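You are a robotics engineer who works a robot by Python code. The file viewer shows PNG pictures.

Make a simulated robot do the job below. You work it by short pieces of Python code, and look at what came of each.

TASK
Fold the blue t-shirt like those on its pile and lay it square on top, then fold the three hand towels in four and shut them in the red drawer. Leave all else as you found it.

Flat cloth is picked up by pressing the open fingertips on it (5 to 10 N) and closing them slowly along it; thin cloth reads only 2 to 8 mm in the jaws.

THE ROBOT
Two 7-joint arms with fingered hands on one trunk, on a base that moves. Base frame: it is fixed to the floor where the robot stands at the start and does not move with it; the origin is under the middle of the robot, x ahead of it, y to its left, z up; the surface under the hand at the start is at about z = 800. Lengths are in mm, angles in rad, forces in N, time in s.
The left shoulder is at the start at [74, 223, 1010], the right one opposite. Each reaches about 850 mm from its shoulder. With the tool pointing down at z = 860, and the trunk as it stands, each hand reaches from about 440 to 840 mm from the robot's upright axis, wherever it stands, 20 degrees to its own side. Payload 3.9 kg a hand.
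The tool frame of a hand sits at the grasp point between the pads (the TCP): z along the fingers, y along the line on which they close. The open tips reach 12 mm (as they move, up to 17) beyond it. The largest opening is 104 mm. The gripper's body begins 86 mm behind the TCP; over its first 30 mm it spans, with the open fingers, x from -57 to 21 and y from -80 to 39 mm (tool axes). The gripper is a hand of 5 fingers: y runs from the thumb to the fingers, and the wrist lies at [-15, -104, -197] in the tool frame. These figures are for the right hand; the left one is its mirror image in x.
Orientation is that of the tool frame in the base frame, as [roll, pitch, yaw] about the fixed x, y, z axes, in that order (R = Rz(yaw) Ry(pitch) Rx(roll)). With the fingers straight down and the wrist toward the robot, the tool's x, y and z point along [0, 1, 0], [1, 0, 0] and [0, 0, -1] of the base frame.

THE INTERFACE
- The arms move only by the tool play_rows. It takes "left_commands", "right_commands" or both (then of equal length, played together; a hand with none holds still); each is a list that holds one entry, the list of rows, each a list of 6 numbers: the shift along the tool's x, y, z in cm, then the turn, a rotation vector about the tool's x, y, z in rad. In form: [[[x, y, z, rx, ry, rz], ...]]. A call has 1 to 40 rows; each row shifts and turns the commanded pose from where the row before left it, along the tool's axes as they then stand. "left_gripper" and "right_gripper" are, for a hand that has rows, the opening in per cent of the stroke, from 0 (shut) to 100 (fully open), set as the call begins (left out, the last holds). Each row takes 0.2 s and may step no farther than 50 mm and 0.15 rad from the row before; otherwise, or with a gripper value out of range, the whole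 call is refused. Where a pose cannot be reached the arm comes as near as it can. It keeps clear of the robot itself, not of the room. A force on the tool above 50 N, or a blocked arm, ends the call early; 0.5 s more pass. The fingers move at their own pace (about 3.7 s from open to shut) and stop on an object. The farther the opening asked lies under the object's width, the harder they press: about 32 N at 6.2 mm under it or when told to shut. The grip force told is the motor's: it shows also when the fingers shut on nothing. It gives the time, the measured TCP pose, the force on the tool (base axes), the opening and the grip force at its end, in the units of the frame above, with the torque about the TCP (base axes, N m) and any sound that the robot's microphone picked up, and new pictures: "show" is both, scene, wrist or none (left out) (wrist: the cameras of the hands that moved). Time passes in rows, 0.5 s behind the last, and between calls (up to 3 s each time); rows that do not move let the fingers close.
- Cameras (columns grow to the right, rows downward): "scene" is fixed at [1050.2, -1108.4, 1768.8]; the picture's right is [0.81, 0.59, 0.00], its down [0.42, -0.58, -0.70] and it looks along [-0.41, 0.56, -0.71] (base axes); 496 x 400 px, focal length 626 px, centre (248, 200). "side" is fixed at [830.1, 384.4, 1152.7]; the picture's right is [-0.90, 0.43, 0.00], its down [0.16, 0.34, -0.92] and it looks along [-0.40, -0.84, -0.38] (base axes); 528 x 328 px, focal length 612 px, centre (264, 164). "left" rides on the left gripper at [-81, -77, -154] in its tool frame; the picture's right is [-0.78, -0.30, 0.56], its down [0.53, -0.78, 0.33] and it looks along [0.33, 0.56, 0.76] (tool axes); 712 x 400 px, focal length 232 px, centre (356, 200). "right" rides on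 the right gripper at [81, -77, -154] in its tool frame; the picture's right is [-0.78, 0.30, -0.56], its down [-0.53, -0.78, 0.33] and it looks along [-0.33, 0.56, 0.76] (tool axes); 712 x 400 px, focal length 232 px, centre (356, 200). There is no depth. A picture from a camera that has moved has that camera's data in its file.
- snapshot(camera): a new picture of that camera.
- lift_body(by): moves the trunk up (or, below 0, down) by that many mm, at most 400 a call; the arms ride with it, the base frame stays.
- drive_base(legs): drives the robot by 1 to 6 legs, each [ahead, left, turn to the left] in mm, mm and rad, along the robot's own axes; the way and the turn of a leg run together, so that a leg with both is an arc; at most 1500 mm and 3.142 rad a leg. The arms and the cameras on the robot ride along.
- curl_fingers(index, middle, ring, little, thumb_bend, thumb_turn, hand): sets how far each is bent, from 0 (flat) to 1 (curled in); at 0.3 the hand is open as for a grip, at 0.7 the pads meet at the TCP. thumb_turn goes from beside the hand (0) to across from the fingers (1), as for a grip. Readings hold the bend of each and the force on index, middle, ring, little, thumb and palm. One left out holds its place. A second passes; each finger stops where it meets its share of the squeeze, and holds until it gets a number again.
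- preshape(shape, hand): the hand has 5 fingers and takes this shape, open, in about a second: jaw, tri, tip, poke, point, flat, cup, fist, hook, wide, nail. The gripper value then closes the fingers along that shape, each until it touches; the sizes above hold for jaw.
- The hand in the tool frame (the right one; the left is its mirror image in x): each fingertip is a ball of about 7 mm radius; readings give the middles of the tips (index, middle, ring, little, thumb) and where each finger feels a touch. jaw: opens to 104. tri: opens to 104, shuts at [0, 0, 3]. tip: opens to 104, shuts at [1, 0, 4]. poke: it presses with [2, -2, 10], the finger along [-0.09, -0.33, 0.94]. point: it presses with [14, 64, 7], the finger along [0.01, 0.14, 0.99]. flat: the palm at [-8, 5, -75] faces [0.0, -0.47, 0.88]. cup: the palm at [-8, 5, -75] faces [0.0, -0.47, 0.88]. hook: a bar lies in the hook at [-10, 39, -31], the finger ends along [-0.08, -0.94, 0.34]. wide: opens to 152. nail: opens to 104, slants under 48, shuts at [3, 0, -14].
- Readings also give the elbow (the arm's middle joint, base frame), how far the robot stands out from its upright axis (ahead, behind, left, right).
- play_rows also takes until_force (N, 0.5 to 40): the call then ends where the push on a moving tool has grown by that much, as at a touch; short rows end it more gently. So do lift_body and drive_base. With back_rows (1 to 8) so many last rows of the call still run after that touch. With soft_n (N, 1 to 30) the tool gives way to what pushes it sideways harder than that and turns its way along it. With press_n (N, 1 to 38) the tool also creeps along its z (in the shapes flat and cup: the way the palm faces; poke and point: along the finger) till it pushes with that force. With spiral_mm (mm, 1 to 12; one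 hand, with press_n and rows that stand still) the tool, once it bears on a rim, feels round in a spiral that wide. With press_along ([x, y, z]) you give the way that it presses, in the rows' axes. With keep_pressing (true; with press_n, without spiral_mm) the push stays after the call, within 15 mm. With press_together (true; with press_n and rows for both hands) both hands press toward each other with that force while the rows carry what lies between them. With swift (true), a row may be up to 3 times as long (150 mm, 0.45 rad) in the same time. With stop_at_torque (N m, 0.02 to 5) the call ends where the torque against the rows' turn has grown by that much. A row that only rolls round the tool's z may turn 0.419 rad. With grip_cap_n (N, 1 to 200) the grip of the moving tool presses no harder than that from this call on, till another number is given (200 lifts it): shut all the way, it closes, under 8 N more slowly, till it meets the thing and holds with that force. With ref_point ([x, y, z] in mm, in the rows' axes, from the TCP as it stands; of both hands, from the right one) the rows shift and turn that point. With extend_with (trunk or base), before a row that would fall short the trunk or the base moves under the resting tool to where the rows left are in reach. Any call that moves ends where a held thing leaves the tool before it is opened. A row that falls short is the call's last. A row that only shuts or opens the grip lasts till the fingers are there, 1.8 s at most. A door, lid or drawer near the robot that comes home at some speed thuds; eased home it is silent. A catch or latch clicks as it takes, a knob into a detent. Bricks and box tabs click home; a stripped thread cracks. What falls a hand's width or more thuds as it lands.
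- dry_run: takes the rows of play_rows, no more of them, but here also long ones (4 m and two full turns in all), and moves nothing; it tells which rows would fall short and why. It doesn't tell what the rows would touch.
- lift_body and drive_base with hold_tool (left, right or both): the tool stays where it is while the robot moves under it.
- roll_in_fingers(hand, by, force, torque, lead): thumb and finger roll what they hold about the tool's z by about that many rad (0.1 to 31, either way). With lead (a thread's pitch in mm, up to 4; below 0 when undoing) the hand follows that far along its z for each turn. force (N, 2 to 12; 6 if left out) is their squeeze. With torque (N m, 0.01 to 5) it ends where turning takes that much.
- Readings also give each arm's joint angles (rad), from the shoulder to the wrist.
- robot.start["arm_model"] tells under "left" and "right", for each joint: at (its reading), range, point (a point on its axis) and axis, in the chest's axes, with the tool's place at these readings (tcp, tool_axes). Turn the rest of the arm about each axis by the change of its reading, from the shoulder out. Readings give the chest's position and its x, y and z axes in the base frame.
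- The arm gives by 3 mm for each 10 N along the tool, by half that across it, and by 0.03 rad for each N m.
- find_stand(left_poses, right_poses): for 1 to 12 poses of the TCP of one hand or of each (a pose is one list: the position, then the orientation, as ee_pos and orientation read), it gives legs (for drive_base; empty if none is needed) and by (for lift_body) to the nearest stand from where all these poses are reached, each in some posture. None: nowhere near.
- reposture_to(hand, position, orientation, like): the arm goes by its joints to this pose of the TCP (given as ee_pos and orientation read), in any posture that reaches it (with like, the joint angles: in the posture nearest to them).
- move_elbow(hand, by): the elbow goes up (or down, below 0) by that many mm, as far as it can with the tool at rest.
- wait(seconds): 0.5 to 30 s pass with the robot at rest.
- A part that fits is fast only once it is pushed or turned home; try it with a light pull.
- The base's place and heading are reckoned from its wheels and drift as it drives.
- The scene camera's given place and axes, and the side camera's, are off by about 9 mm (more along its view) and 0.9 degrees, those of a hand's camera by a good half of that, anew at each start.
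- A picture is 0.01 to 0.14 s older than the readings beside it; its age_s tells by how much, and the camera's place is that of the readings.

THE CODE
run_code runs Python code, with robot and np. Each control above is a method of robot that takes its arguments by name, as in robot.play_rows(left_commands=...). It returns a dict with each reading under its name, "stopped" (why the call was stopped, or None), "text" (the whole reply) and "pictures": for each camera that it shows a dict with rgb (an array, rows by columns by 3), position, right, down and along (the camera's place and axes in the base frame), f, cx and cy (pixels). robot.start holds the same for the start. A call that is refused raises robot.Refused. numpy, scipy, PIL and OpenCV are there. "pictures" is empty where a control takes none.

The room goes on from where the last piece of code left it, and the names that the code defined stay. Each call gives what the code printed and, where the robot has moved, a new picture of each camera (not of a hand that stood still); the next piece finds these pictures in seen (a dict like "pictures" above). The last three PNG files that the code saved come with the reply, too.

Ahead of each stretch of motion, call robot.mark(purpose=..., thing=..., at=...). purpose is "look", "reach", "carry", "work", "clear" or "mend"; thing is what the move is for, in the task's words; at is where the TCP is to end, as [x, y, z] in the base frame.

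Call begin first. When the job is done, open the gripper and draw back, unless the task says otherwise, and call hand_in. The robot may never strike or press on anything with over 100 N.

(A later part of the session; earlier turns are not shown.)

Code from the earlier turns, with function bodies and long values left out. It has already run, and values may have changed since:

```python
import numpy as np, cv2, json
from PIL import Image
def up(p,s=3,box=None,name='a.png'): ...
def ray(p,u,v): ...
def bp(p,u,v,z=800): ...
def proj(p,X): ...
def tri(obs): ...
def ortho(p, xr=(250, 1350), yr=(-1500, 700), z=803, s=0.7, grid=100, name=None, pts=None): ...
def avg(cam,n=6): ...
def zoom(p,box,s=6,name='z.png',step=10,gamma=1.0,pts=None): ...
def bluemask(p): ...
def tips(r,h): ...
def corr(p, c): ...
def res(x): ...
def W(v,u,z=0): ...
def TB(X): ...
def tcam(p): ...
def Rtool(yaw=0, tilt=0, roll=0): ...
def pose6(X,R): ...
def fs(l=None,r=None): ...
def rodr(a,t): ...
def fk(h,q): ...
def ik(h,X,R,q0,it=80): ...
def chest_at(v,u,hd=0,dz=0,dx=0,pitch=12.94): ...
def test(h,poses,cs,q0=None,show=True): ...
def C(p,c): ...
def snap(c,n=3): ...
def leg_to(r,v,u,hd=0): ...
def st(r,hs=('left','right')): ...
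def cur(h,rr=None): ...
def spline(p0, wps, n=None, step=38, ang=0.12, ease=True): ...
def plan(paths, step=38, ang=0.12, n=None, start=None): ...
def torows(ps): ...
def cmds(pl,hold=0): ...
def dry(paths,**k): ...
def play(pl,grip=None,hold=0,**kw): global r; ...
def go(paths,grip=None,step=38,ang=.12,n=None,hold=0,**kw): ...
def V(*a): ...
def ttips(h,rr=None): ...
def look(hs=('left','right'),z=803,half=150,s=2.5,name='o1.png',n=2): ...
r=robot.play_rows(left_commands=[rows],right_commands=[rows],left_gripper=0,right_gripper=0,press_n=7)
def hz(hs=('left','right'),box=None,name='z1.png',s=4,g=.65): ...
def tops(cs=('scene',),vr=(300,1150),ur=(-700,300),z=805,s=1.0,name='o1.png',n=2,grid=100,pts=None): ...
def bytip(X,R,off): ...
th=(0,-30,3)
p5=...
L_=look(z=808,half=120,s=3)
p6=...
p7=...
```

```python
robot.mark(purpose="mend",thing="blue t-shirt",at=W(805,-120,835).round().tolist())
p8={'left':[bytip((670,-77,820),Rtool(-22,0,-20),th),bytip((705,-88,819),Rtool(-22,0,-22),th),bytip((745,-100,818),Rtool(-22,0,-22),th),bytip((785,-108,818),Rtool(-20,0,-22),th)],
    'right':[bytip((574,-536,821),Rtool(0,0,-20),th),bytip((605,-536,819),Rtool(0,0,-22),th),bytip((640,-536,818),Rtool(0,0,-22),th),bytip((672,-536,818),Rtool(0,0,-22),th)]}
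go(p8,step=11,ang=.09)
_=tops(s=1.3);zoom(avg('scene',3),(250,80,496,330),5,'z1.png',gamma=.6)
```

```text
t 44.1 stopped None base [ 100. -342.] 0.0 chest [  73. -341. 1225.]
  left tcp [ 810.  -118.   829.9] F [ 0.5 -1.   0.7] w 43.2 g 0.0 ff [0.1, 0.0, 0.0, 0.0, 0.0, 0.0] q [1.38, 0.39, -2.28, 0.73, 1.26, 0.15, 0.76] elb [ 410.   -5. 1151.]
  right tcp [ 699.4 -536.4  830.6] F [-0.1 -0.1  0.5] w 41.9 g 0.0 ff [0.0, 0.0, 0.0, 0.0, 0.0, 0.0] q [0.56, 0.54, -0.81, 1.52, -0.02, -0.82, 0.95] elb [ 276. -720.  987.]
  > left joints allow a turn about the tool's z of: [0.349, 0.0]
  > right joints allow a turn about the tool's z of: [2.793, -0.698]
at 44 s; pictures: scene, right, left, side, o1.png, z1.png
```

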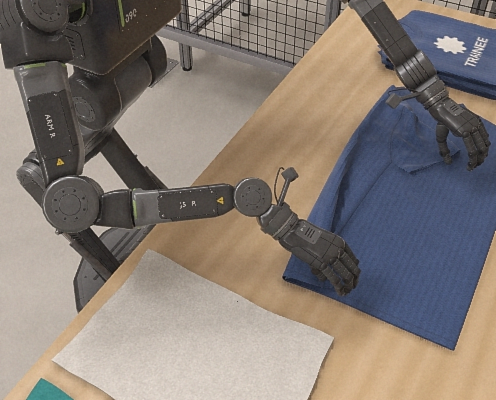

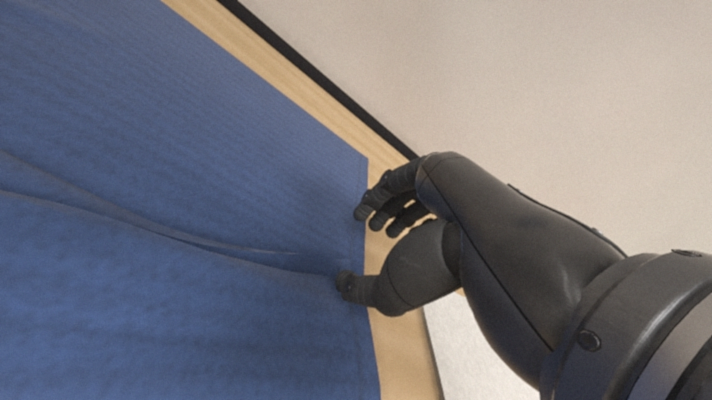

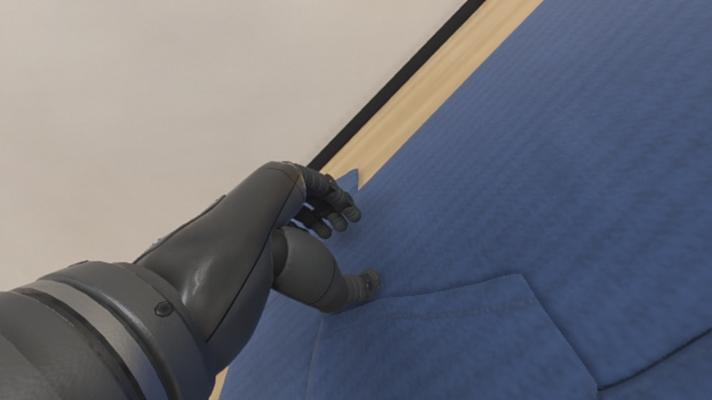

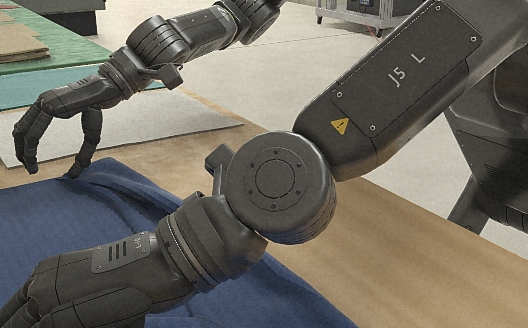

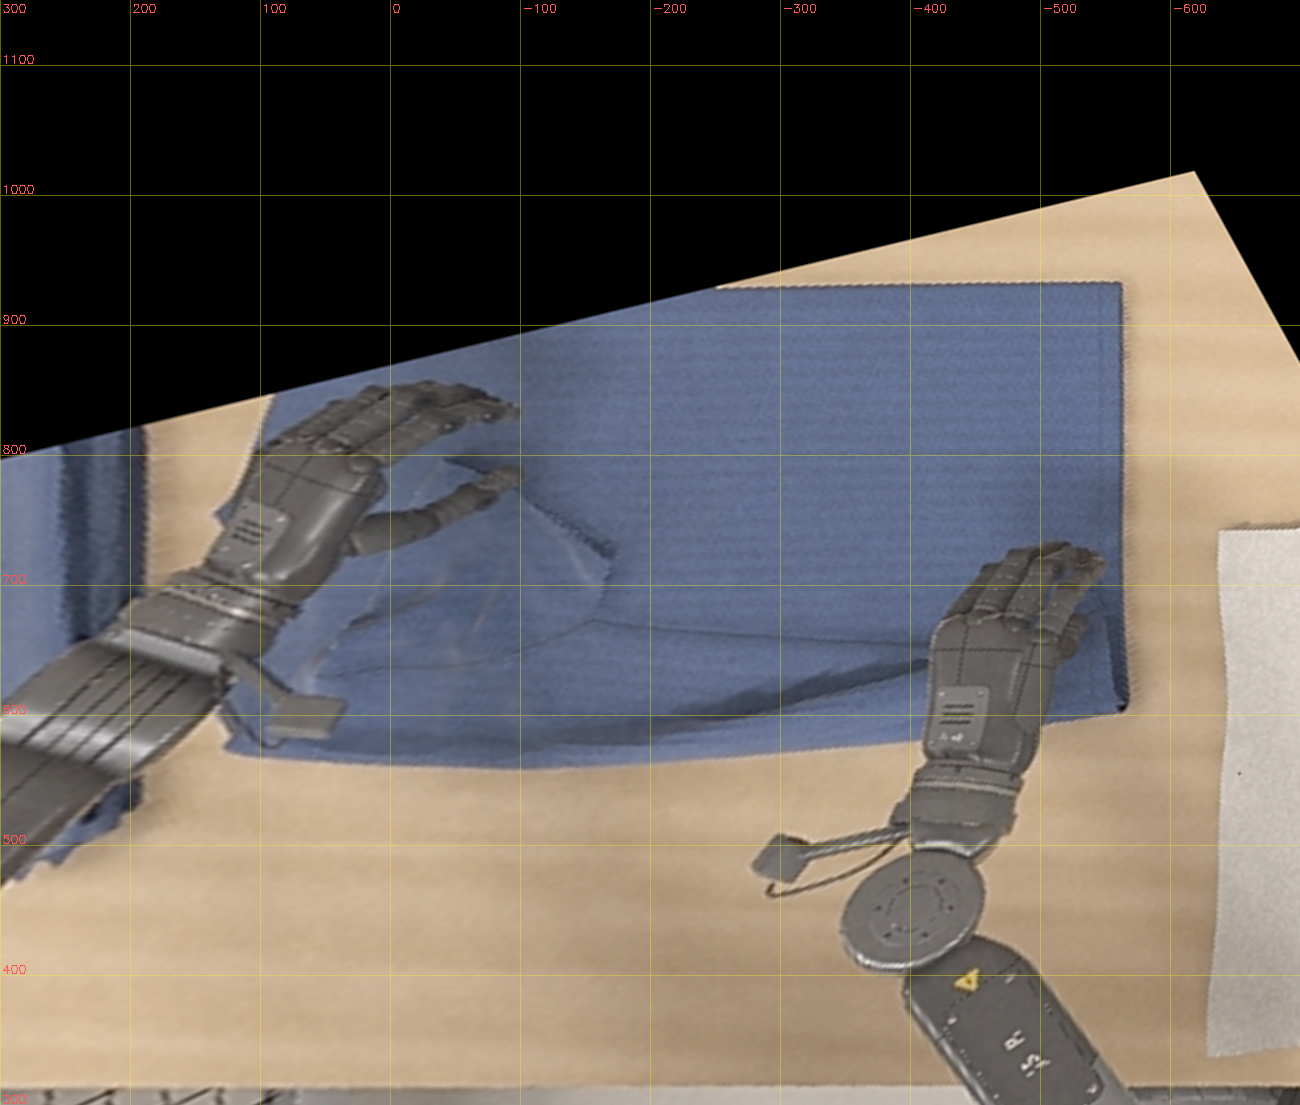

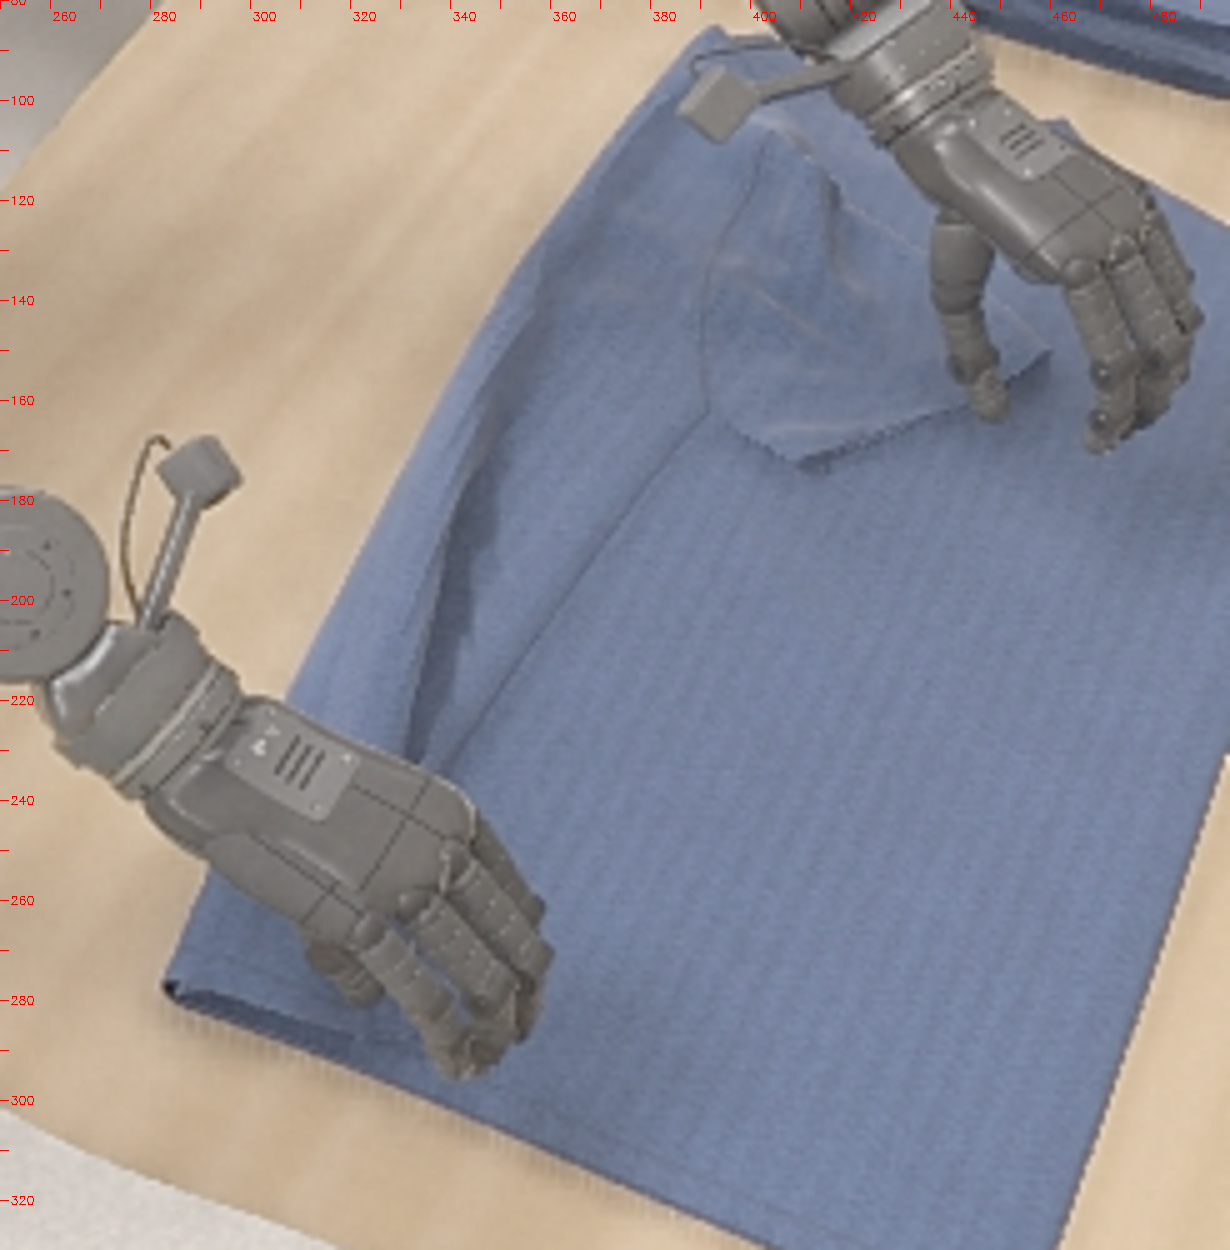

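```python
b=snap('right',3)
zoom(b,(0,100,450,400),3,'z1.png',gamma=.55)
zoom(avg('side',4),(0,120,260,290),5.5,'z2.png',gamma=.55)
zoom(avg('scene',4),(270,200,380,320),10,'z3.png',gamma=.55)
```

```text
at 44 s; pictures: z1.png, z2.png, z3.png
```

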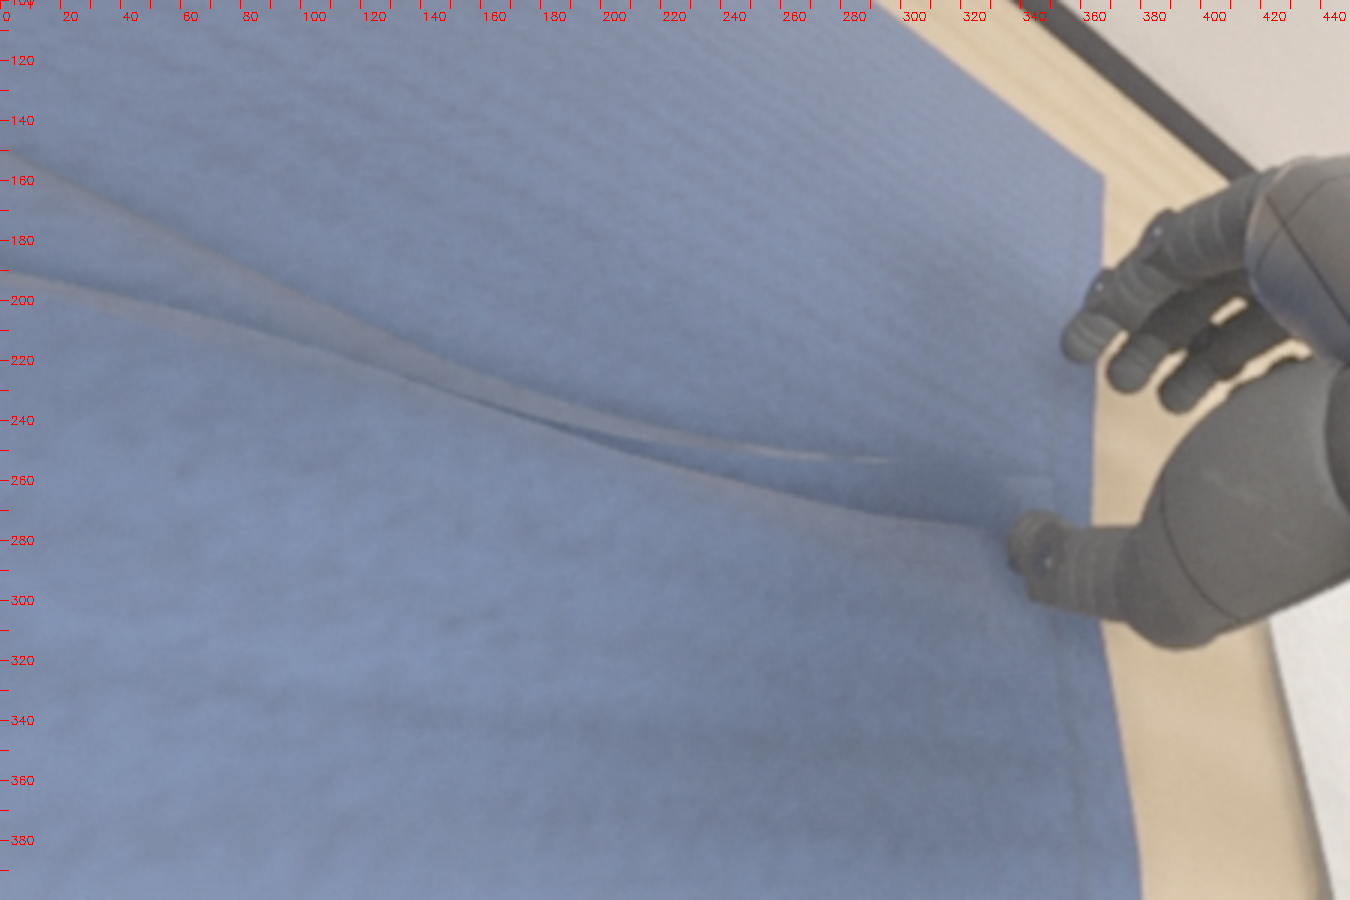

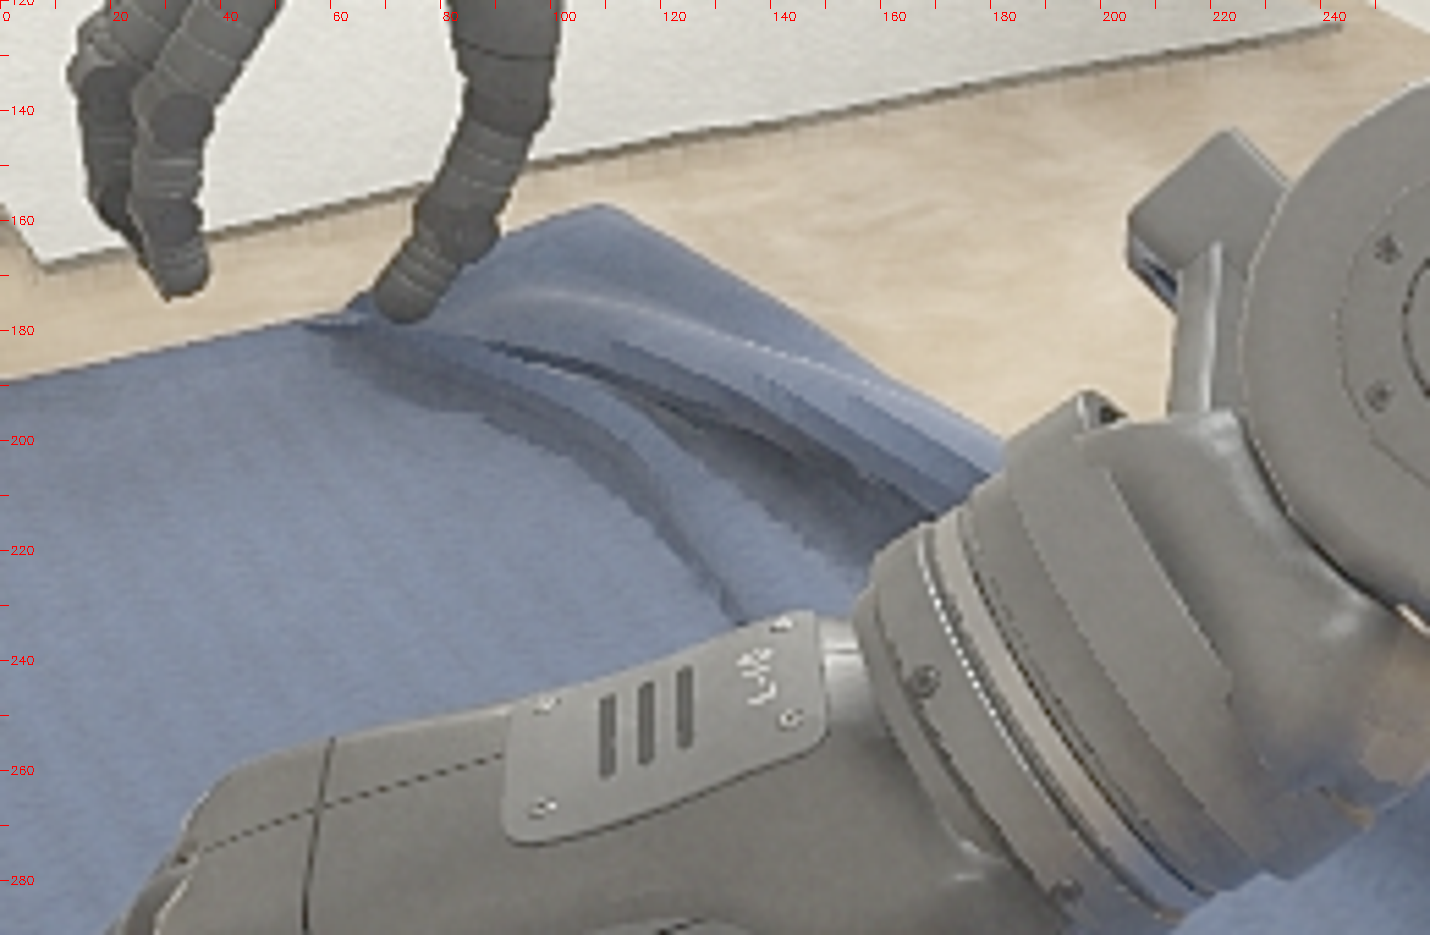

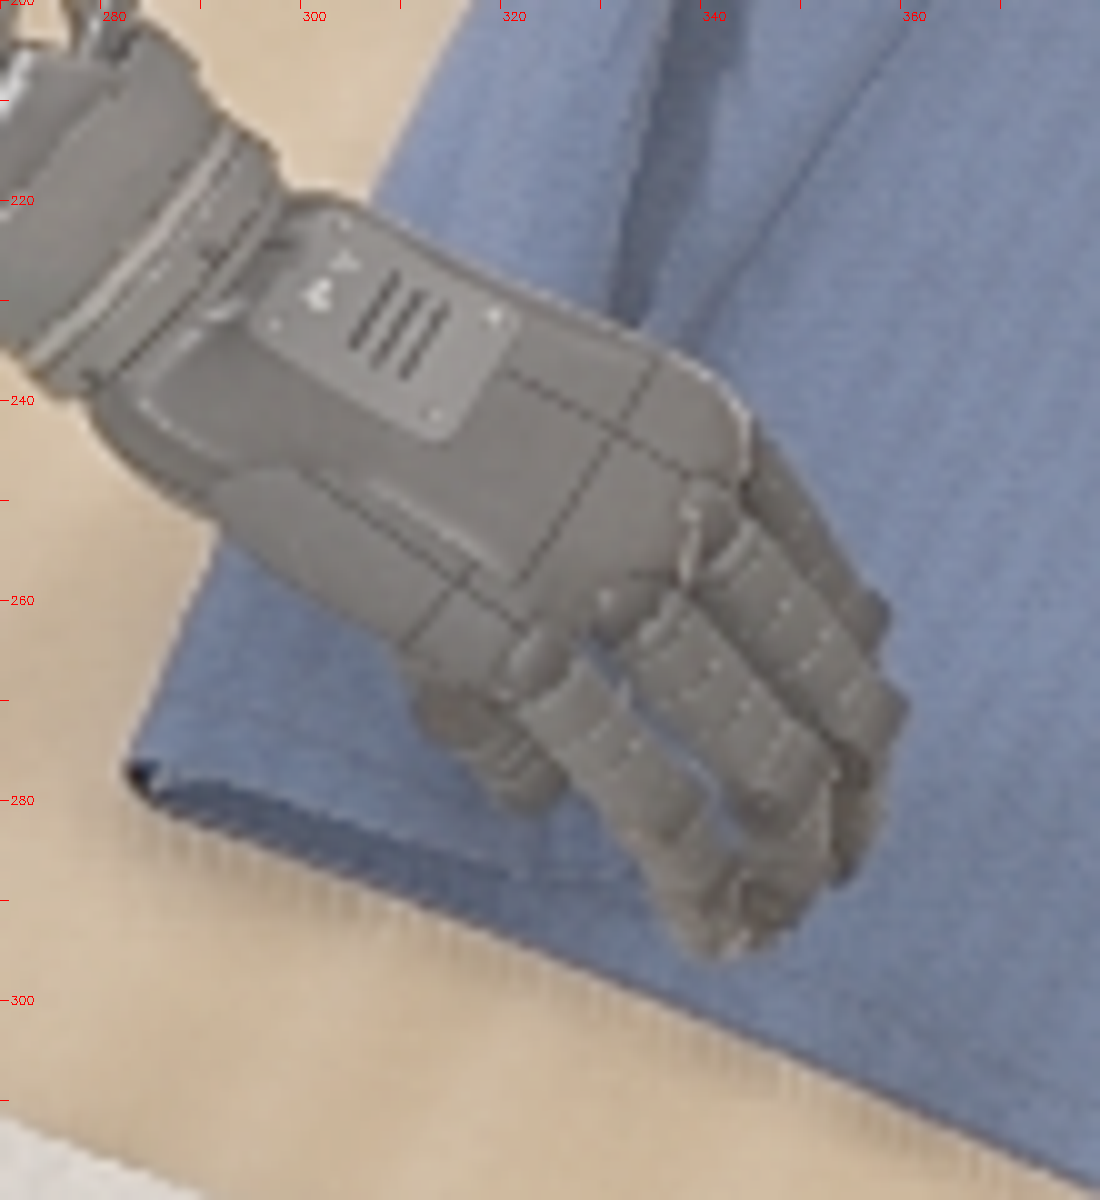

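```python
robot.mark(purpose="mend",thing="blue t-shirt",at=W(600,-538,830).round().tolist())
XL,RL=cur('left')
p9={'left':[(XL+V(-5,3,15),RL),(XL+V(-15,8,35),RL),(XL+V(-30,15,55),Rtool(-15,0,-18))],
    'right':[bytip((640,-537,818),Rtool(0,0,-22),th),bytip((605,-539,817),Rtool(0,0,-22),th),bytip((572,-541,817),Rtool(0,0,-22),th)]}
go(p9,step=12,ang=.09)
_=tops(s=1.3);zoom(avg('scene',3),(250,80,496,330),5,'z1.png',gamma=.6)
```

```text
t 46.6 stopped None base [ 100. -342.] 0.0 chest [  72. -341. 1226.]
  left tcp [ 779.1 -101.8  885.5] F [ 0.6 -0.9  1. ] w 43.2 g 0.0 ff [0.0, 0.1, 0.0, 0.1, 0.0, 0.0] q [1.23, 0.67, -1.56, 1.14, 0.84, -0.37, 0.66] elb [ 363.   70. 1134.]
  right tcp [ 598.9 -541.5  831.3] F [-0.1  0.5  0.1] w 41.9 g 0.0 ff [0.1, 0.1, 0.1, 0.1, 0.1, 0.0] q [0.32, 0.69, -0.77, 1.89, -0.15, -0.94, 1.07] elb [ 205. -763.  982.]
  > left joints allow a turn about the tool's z of: [0.0, -1.92]
  > right joints allow a turn about the tool's z of: [2.269, -1.047]
at 47 s; pictures: scene, right, left, side, o1.png, z1.png
```

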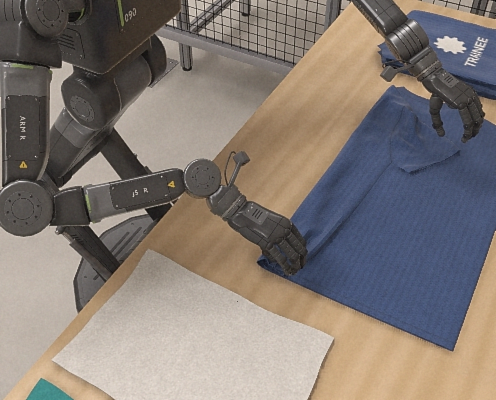

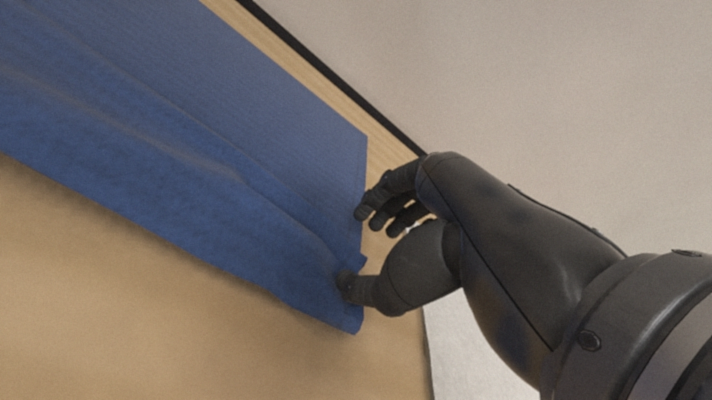

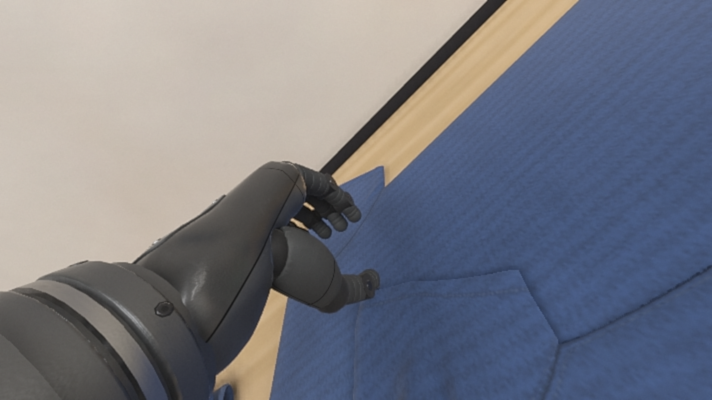

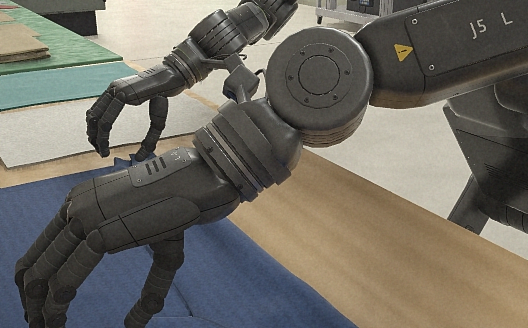

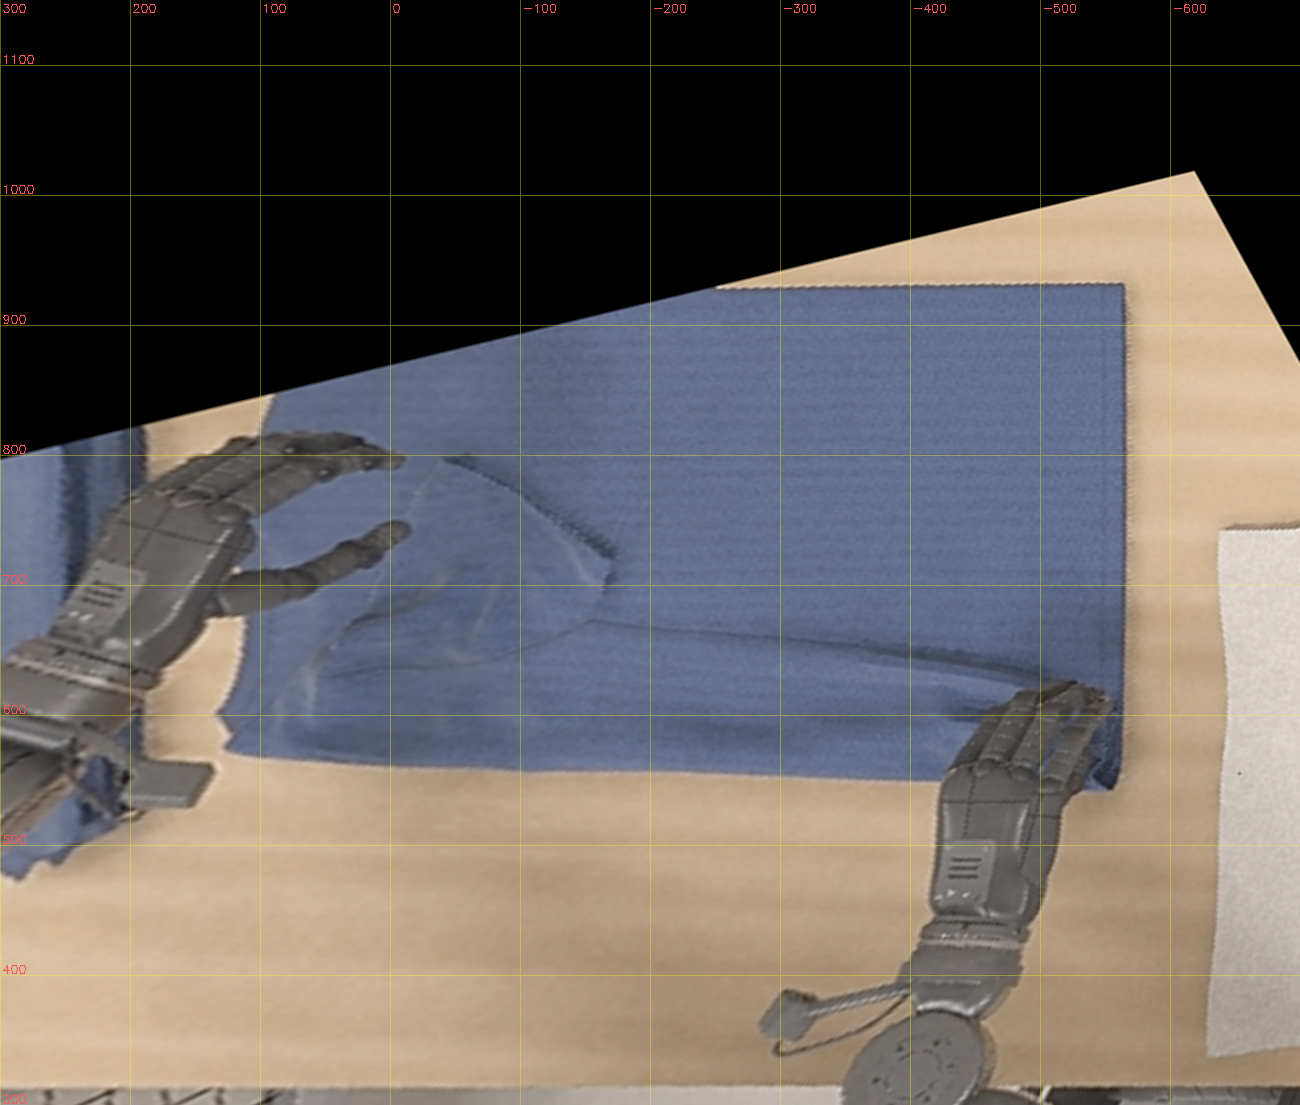

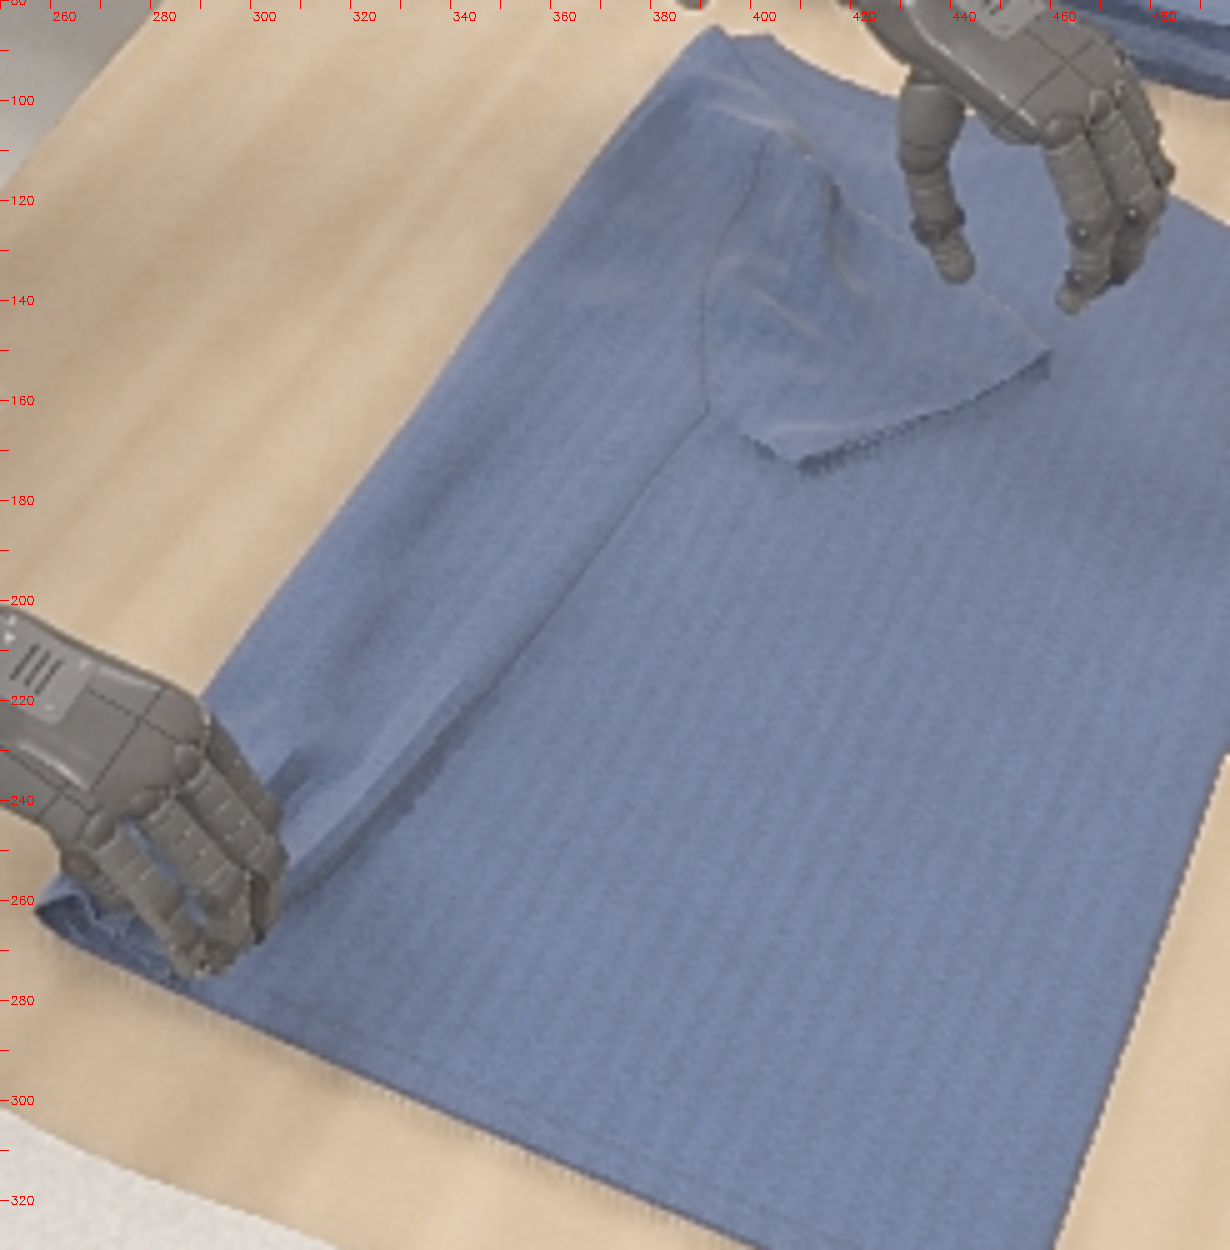

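```python
robot.mark(purpose="mend",thing="blue t-shirt",at=W(530,25,830).round().tolist())
fi=(10,29.5,4)
XR,RR=cur('right')
pA={'left':[bytip((690,-10,870),Rtool(-5,0,0),fi),bytip((612,35,842),Rtool(0,0,14),fi),bytip((603,38,816),Rtool(0,0,16),fi)],
    'right':[(XR+V(0,0,35),Rtool(0,0,-15)),(XR+V(0,0,55),Rtool(0,0,-5)),(XR+V(0,0,60),Rtool(0,0,0))]}
go(pA,step=30)
go({'left':[bytip((553,38,816),Rtool(0,0,16),fi)]},step=10)
L_=tops(('scene',),s=1.3);zoom(avg('scene',3),(250,80,496,330),5,'z1.png',gamma=.6)
zoom(avg('right',3),(150,130,450,380),4.5,'z2.png',gamma=.55)
```

```text
t 49.8 stopped None base [ 100. -342.] 0.0 chest [  72. -341. 1225.]
  left tcp [577.2  27.2 827.7] F [0.1 0.6 0.1] w 43.2 g 0.1 ff [0.0, 0.0, 0.1, 0.1, 0.0, 0.1] q [1.23, 1.06, -1.64, 1.52, 1.19, -0.87, 0.61] elb [ 275.  159. 1163.]
  right tcp [ 598.7 -541.2  890.8] F [-0.2  0.5  0. ] w 41.9 g 0.1 ff [0.0, 0.0, 0.0, 0.1, 0.1, 0.0] q [0.63, 0.68, -0.75, 1.88, 0.46, -1.37, 0.79] elb [ 277. -760. 1020.]
  > left joints allow a turn about the tool's z of: [1.571, -2.269]
  > right joints allow a turn about the tool's z of: [1.047, -3.491]
t 51.4 stopped None base [ 100. -342.] 0.0 chest [  72. -340. 1225.]
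  left tcp [525.6  27.7 827.6] F [ 0.2  0.3 -0.1] w 43.2 g 0.0 ff [0.1, 0.0, 0.0, 0.0, 0.0, 0.1] q [1.19, 1.19, -1.64, 1.73, 1.09, -0.87, 0.73] elb [ 238.  180. 1171.]
  > left joints allow a turn about the tool's z of: [2.269, -2.967]
at 52 s; pictures: scene, right, left, side, o1.png, z1.png, z2.png
```

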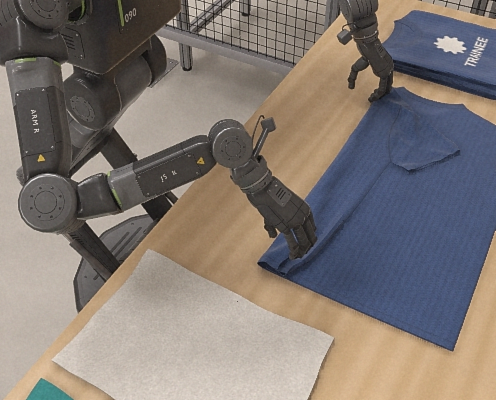

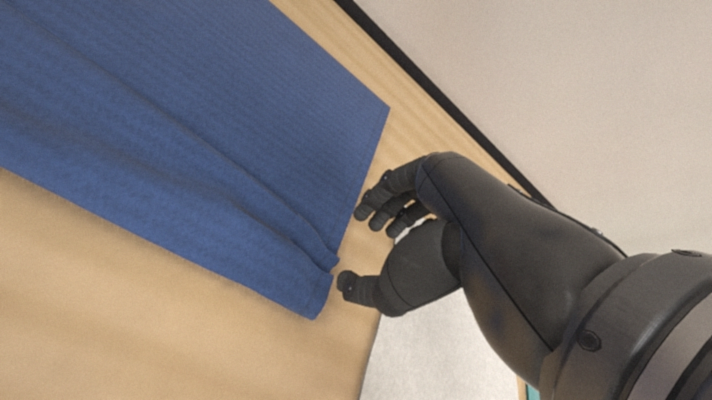

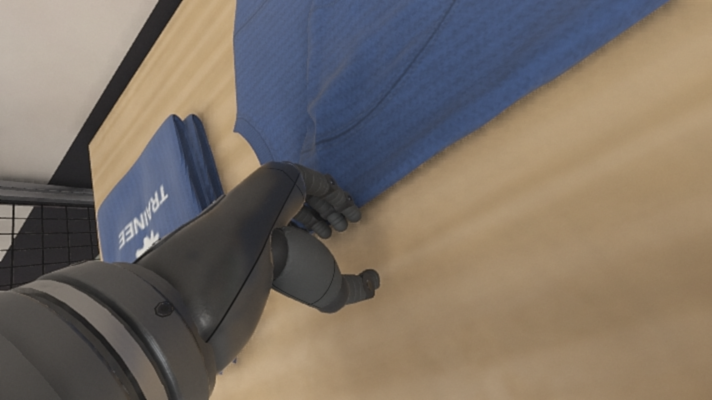

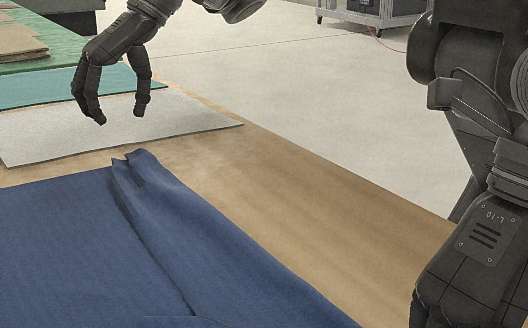

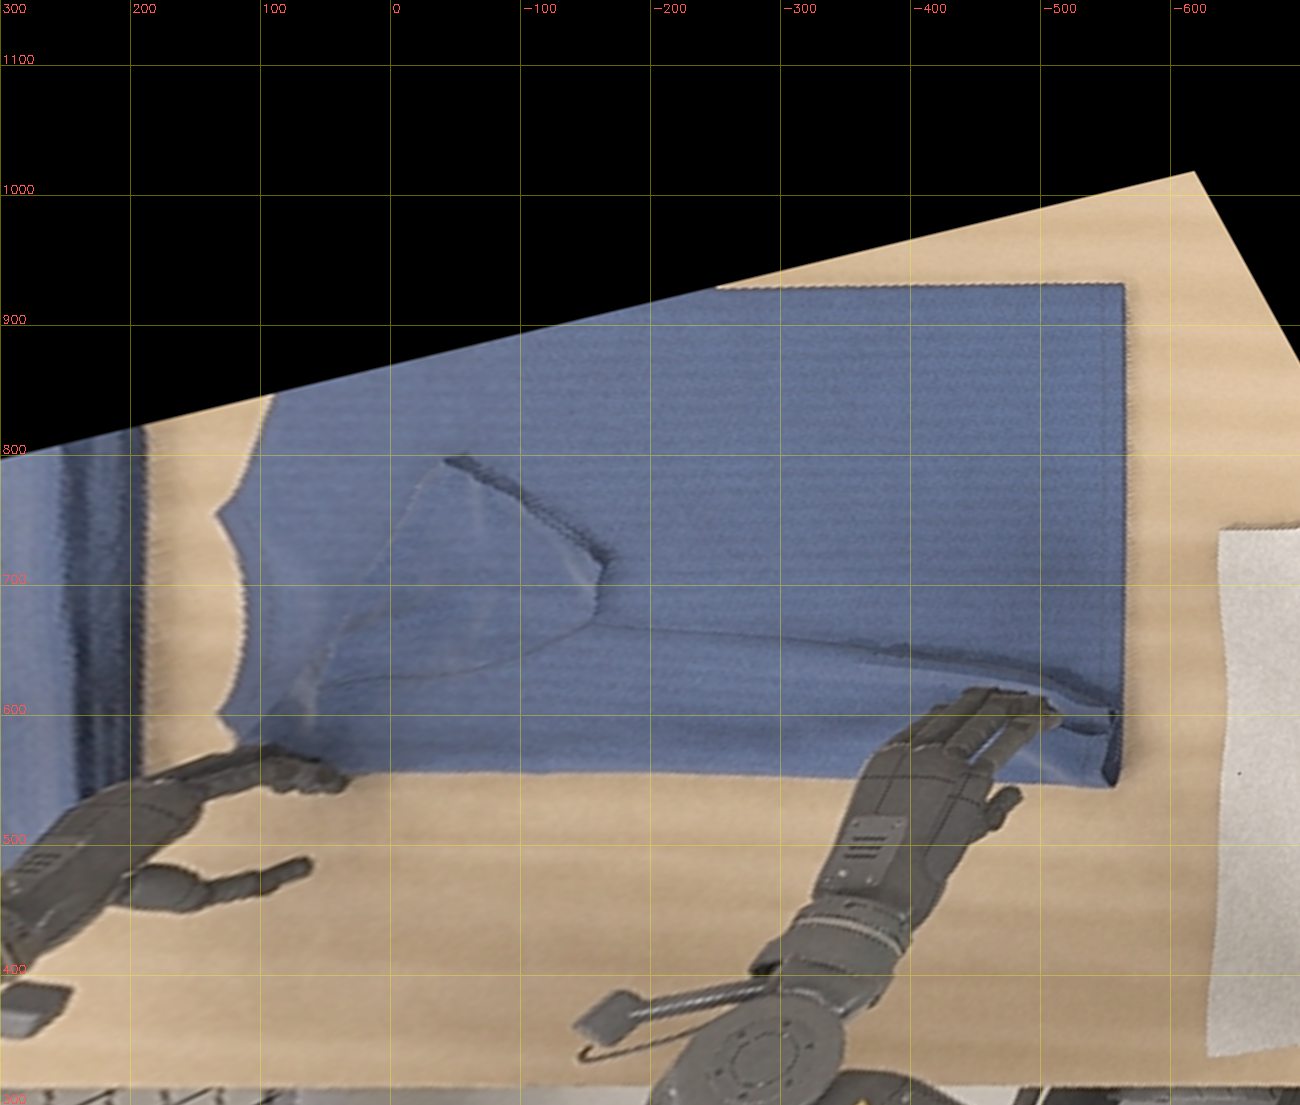

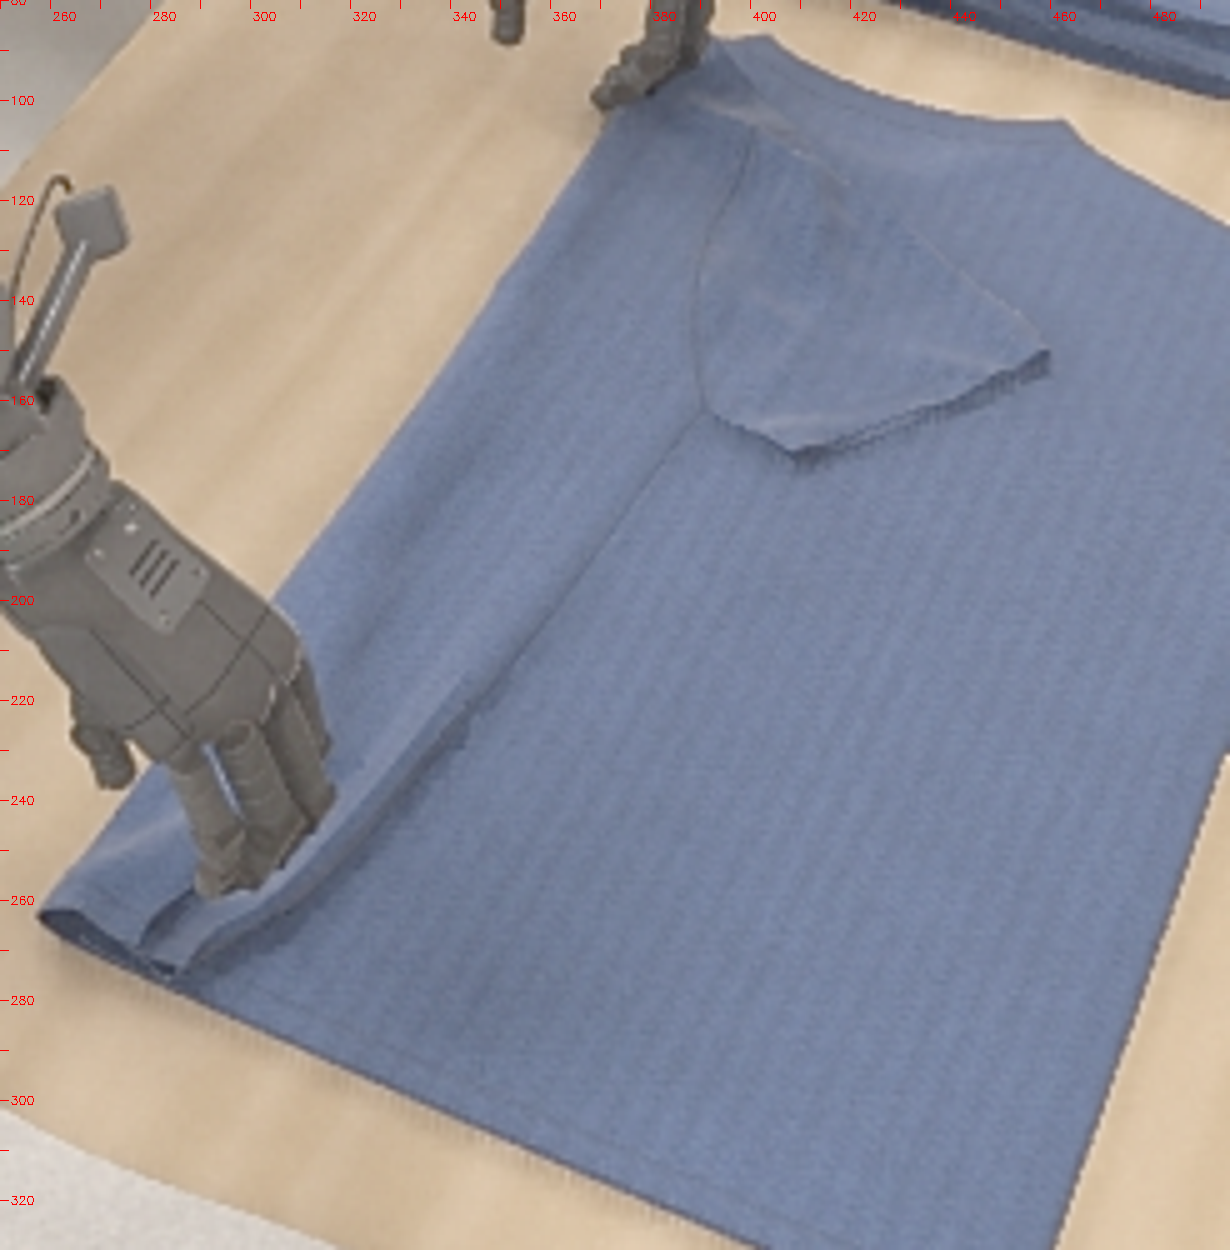

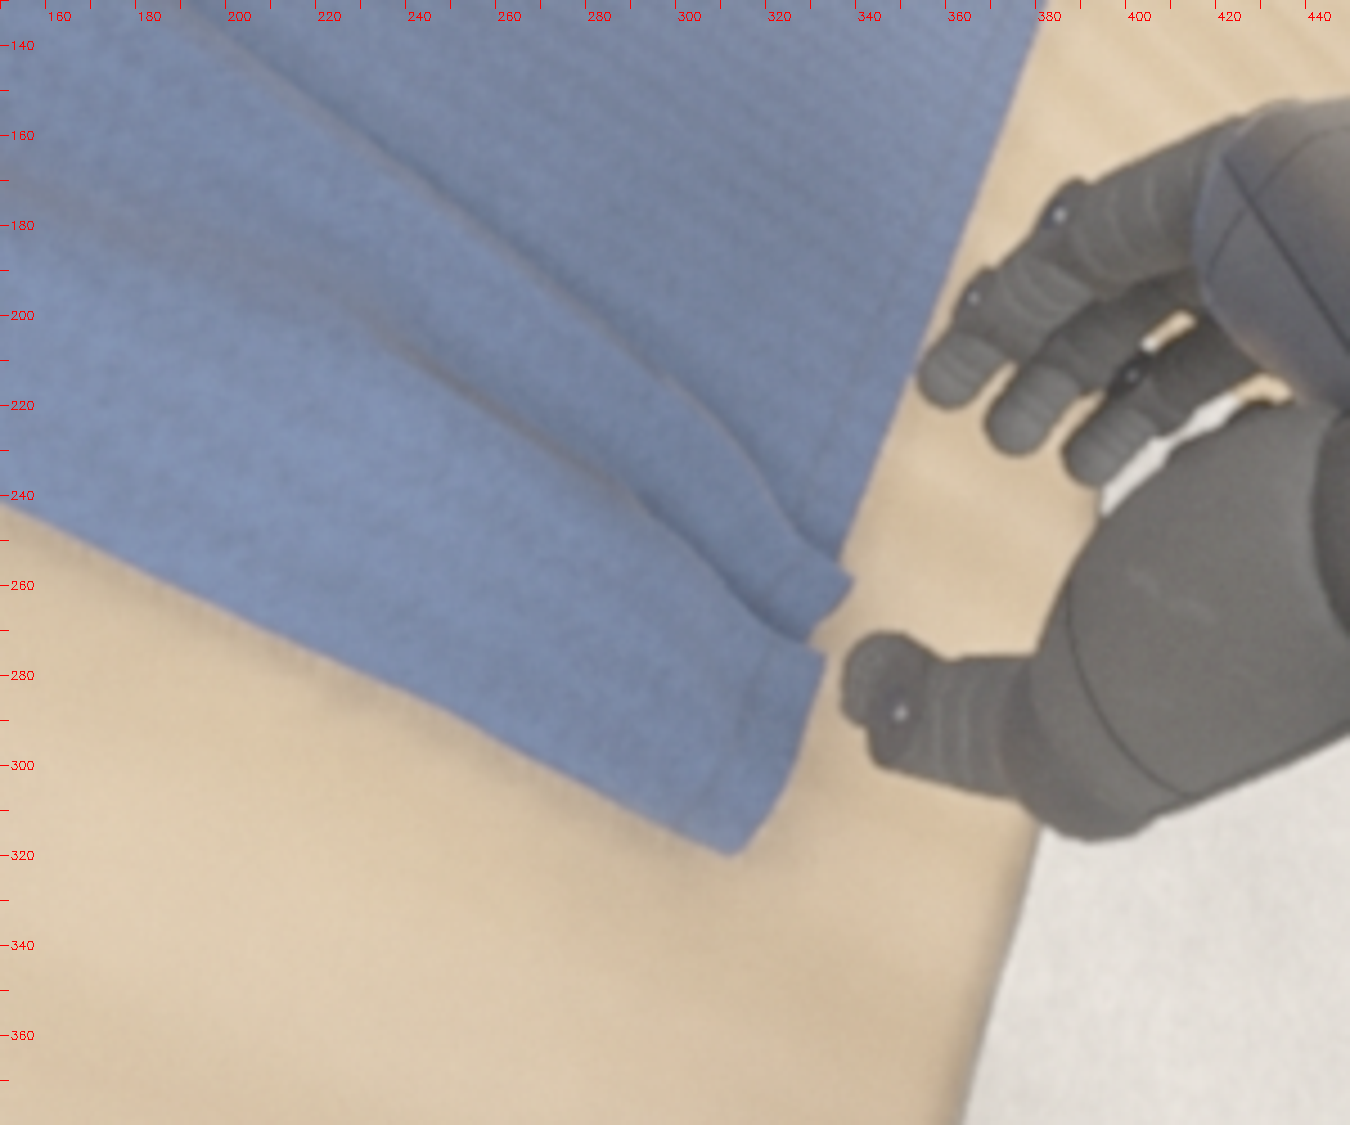

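```python
robot.mark(purpose="reach",thing="blue t-shirt",at=W(985,-85,885).round().tolist())
XL,RL=cur('left');XR,RR=cur('right')
pB={'left':[(XL+V(5,-5,45),Rtool(0,0,10)),(V(640,-70,895),Rtool(-15)),(V(735,-140,890),Rtool(-33))],
    'right':[(XR+V(10,-5,2),Rtool()),(V(635,-575,893),Rtool()),(V(660,-600,890),Rtool())]}
go(pB,grip=23)
print(fs([pose6(W(1008,-95,812),Rtool(-33))],[pose6(W(912,-545,812),Rtool())]))
r=robot.drive_base(legs=[leg_to(r,325,-282)]);st(r)
L_=look(half=200,s=1.8)
```

```text
t 54.5 stopped None base [ 100. -342.] 0.0 chest [  74. -342. 1224.]
  left tcp [ 735.8 -140.6  889.2] F [ 0.3 -0.1  0. ] w 23.2 g 0.1 ff [0.0, 0.0, 0.0, 0.0, 0.1, 0.0] q [1.32, 0.59, -1.53, 1.07, 1.51, -0.73, -0.14] elb [ 383.   49. 1151.]
  right tcp [ 660.6 -600.7  889.4] F [-0.3  0.2  0. ] w 22.8 g 0.2 ff [0.0, 0.1, 0.0, 0.0, 0.1, 0.1] q [0.74, 0.7, -0.73, 1.61, 0.6, -1.23, 0.61] elb [ 295. -765. 1041.]
  > left joints allow a turn about the tool's z of: [0.698, -1.92]
  > right joints allow a turn about the tool's z of: [1.396, -1.92]
([[225.0, 75.0, 0.0], [0.0, 0.0, -0.262]], 0.0)
t 57.0 stopped None base [ 329. -280.] -0.3 chest [ 305. -280. 1224.]
  left tcp [967.6 -80.7 889. ] F [ 0.2 -0.3  0.2] w 23.2 g 0.1 ff [0.0, 0.0, 0.0, 0.0, 0.0, 0.0] q [1.32, 0.6, -1.53, 1.07, 1.51, -0.72, -0.14] elb [ 616.  111. 1151.]
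  right tcp [ 891.5 -540.8  889.9] F [-0.6  0.1  0.1] w 22.8 g 0.0 ff [0.1, 0.0, 0.0, 0.0, 0.1, 0.0] q [0.74, 0.7, -0.73, 1.61, 0.6, -1.23, 0.61] elb [ 526. -704. 1041.]
at 57 s; pictures: scene, right, left, side, o1.png
```

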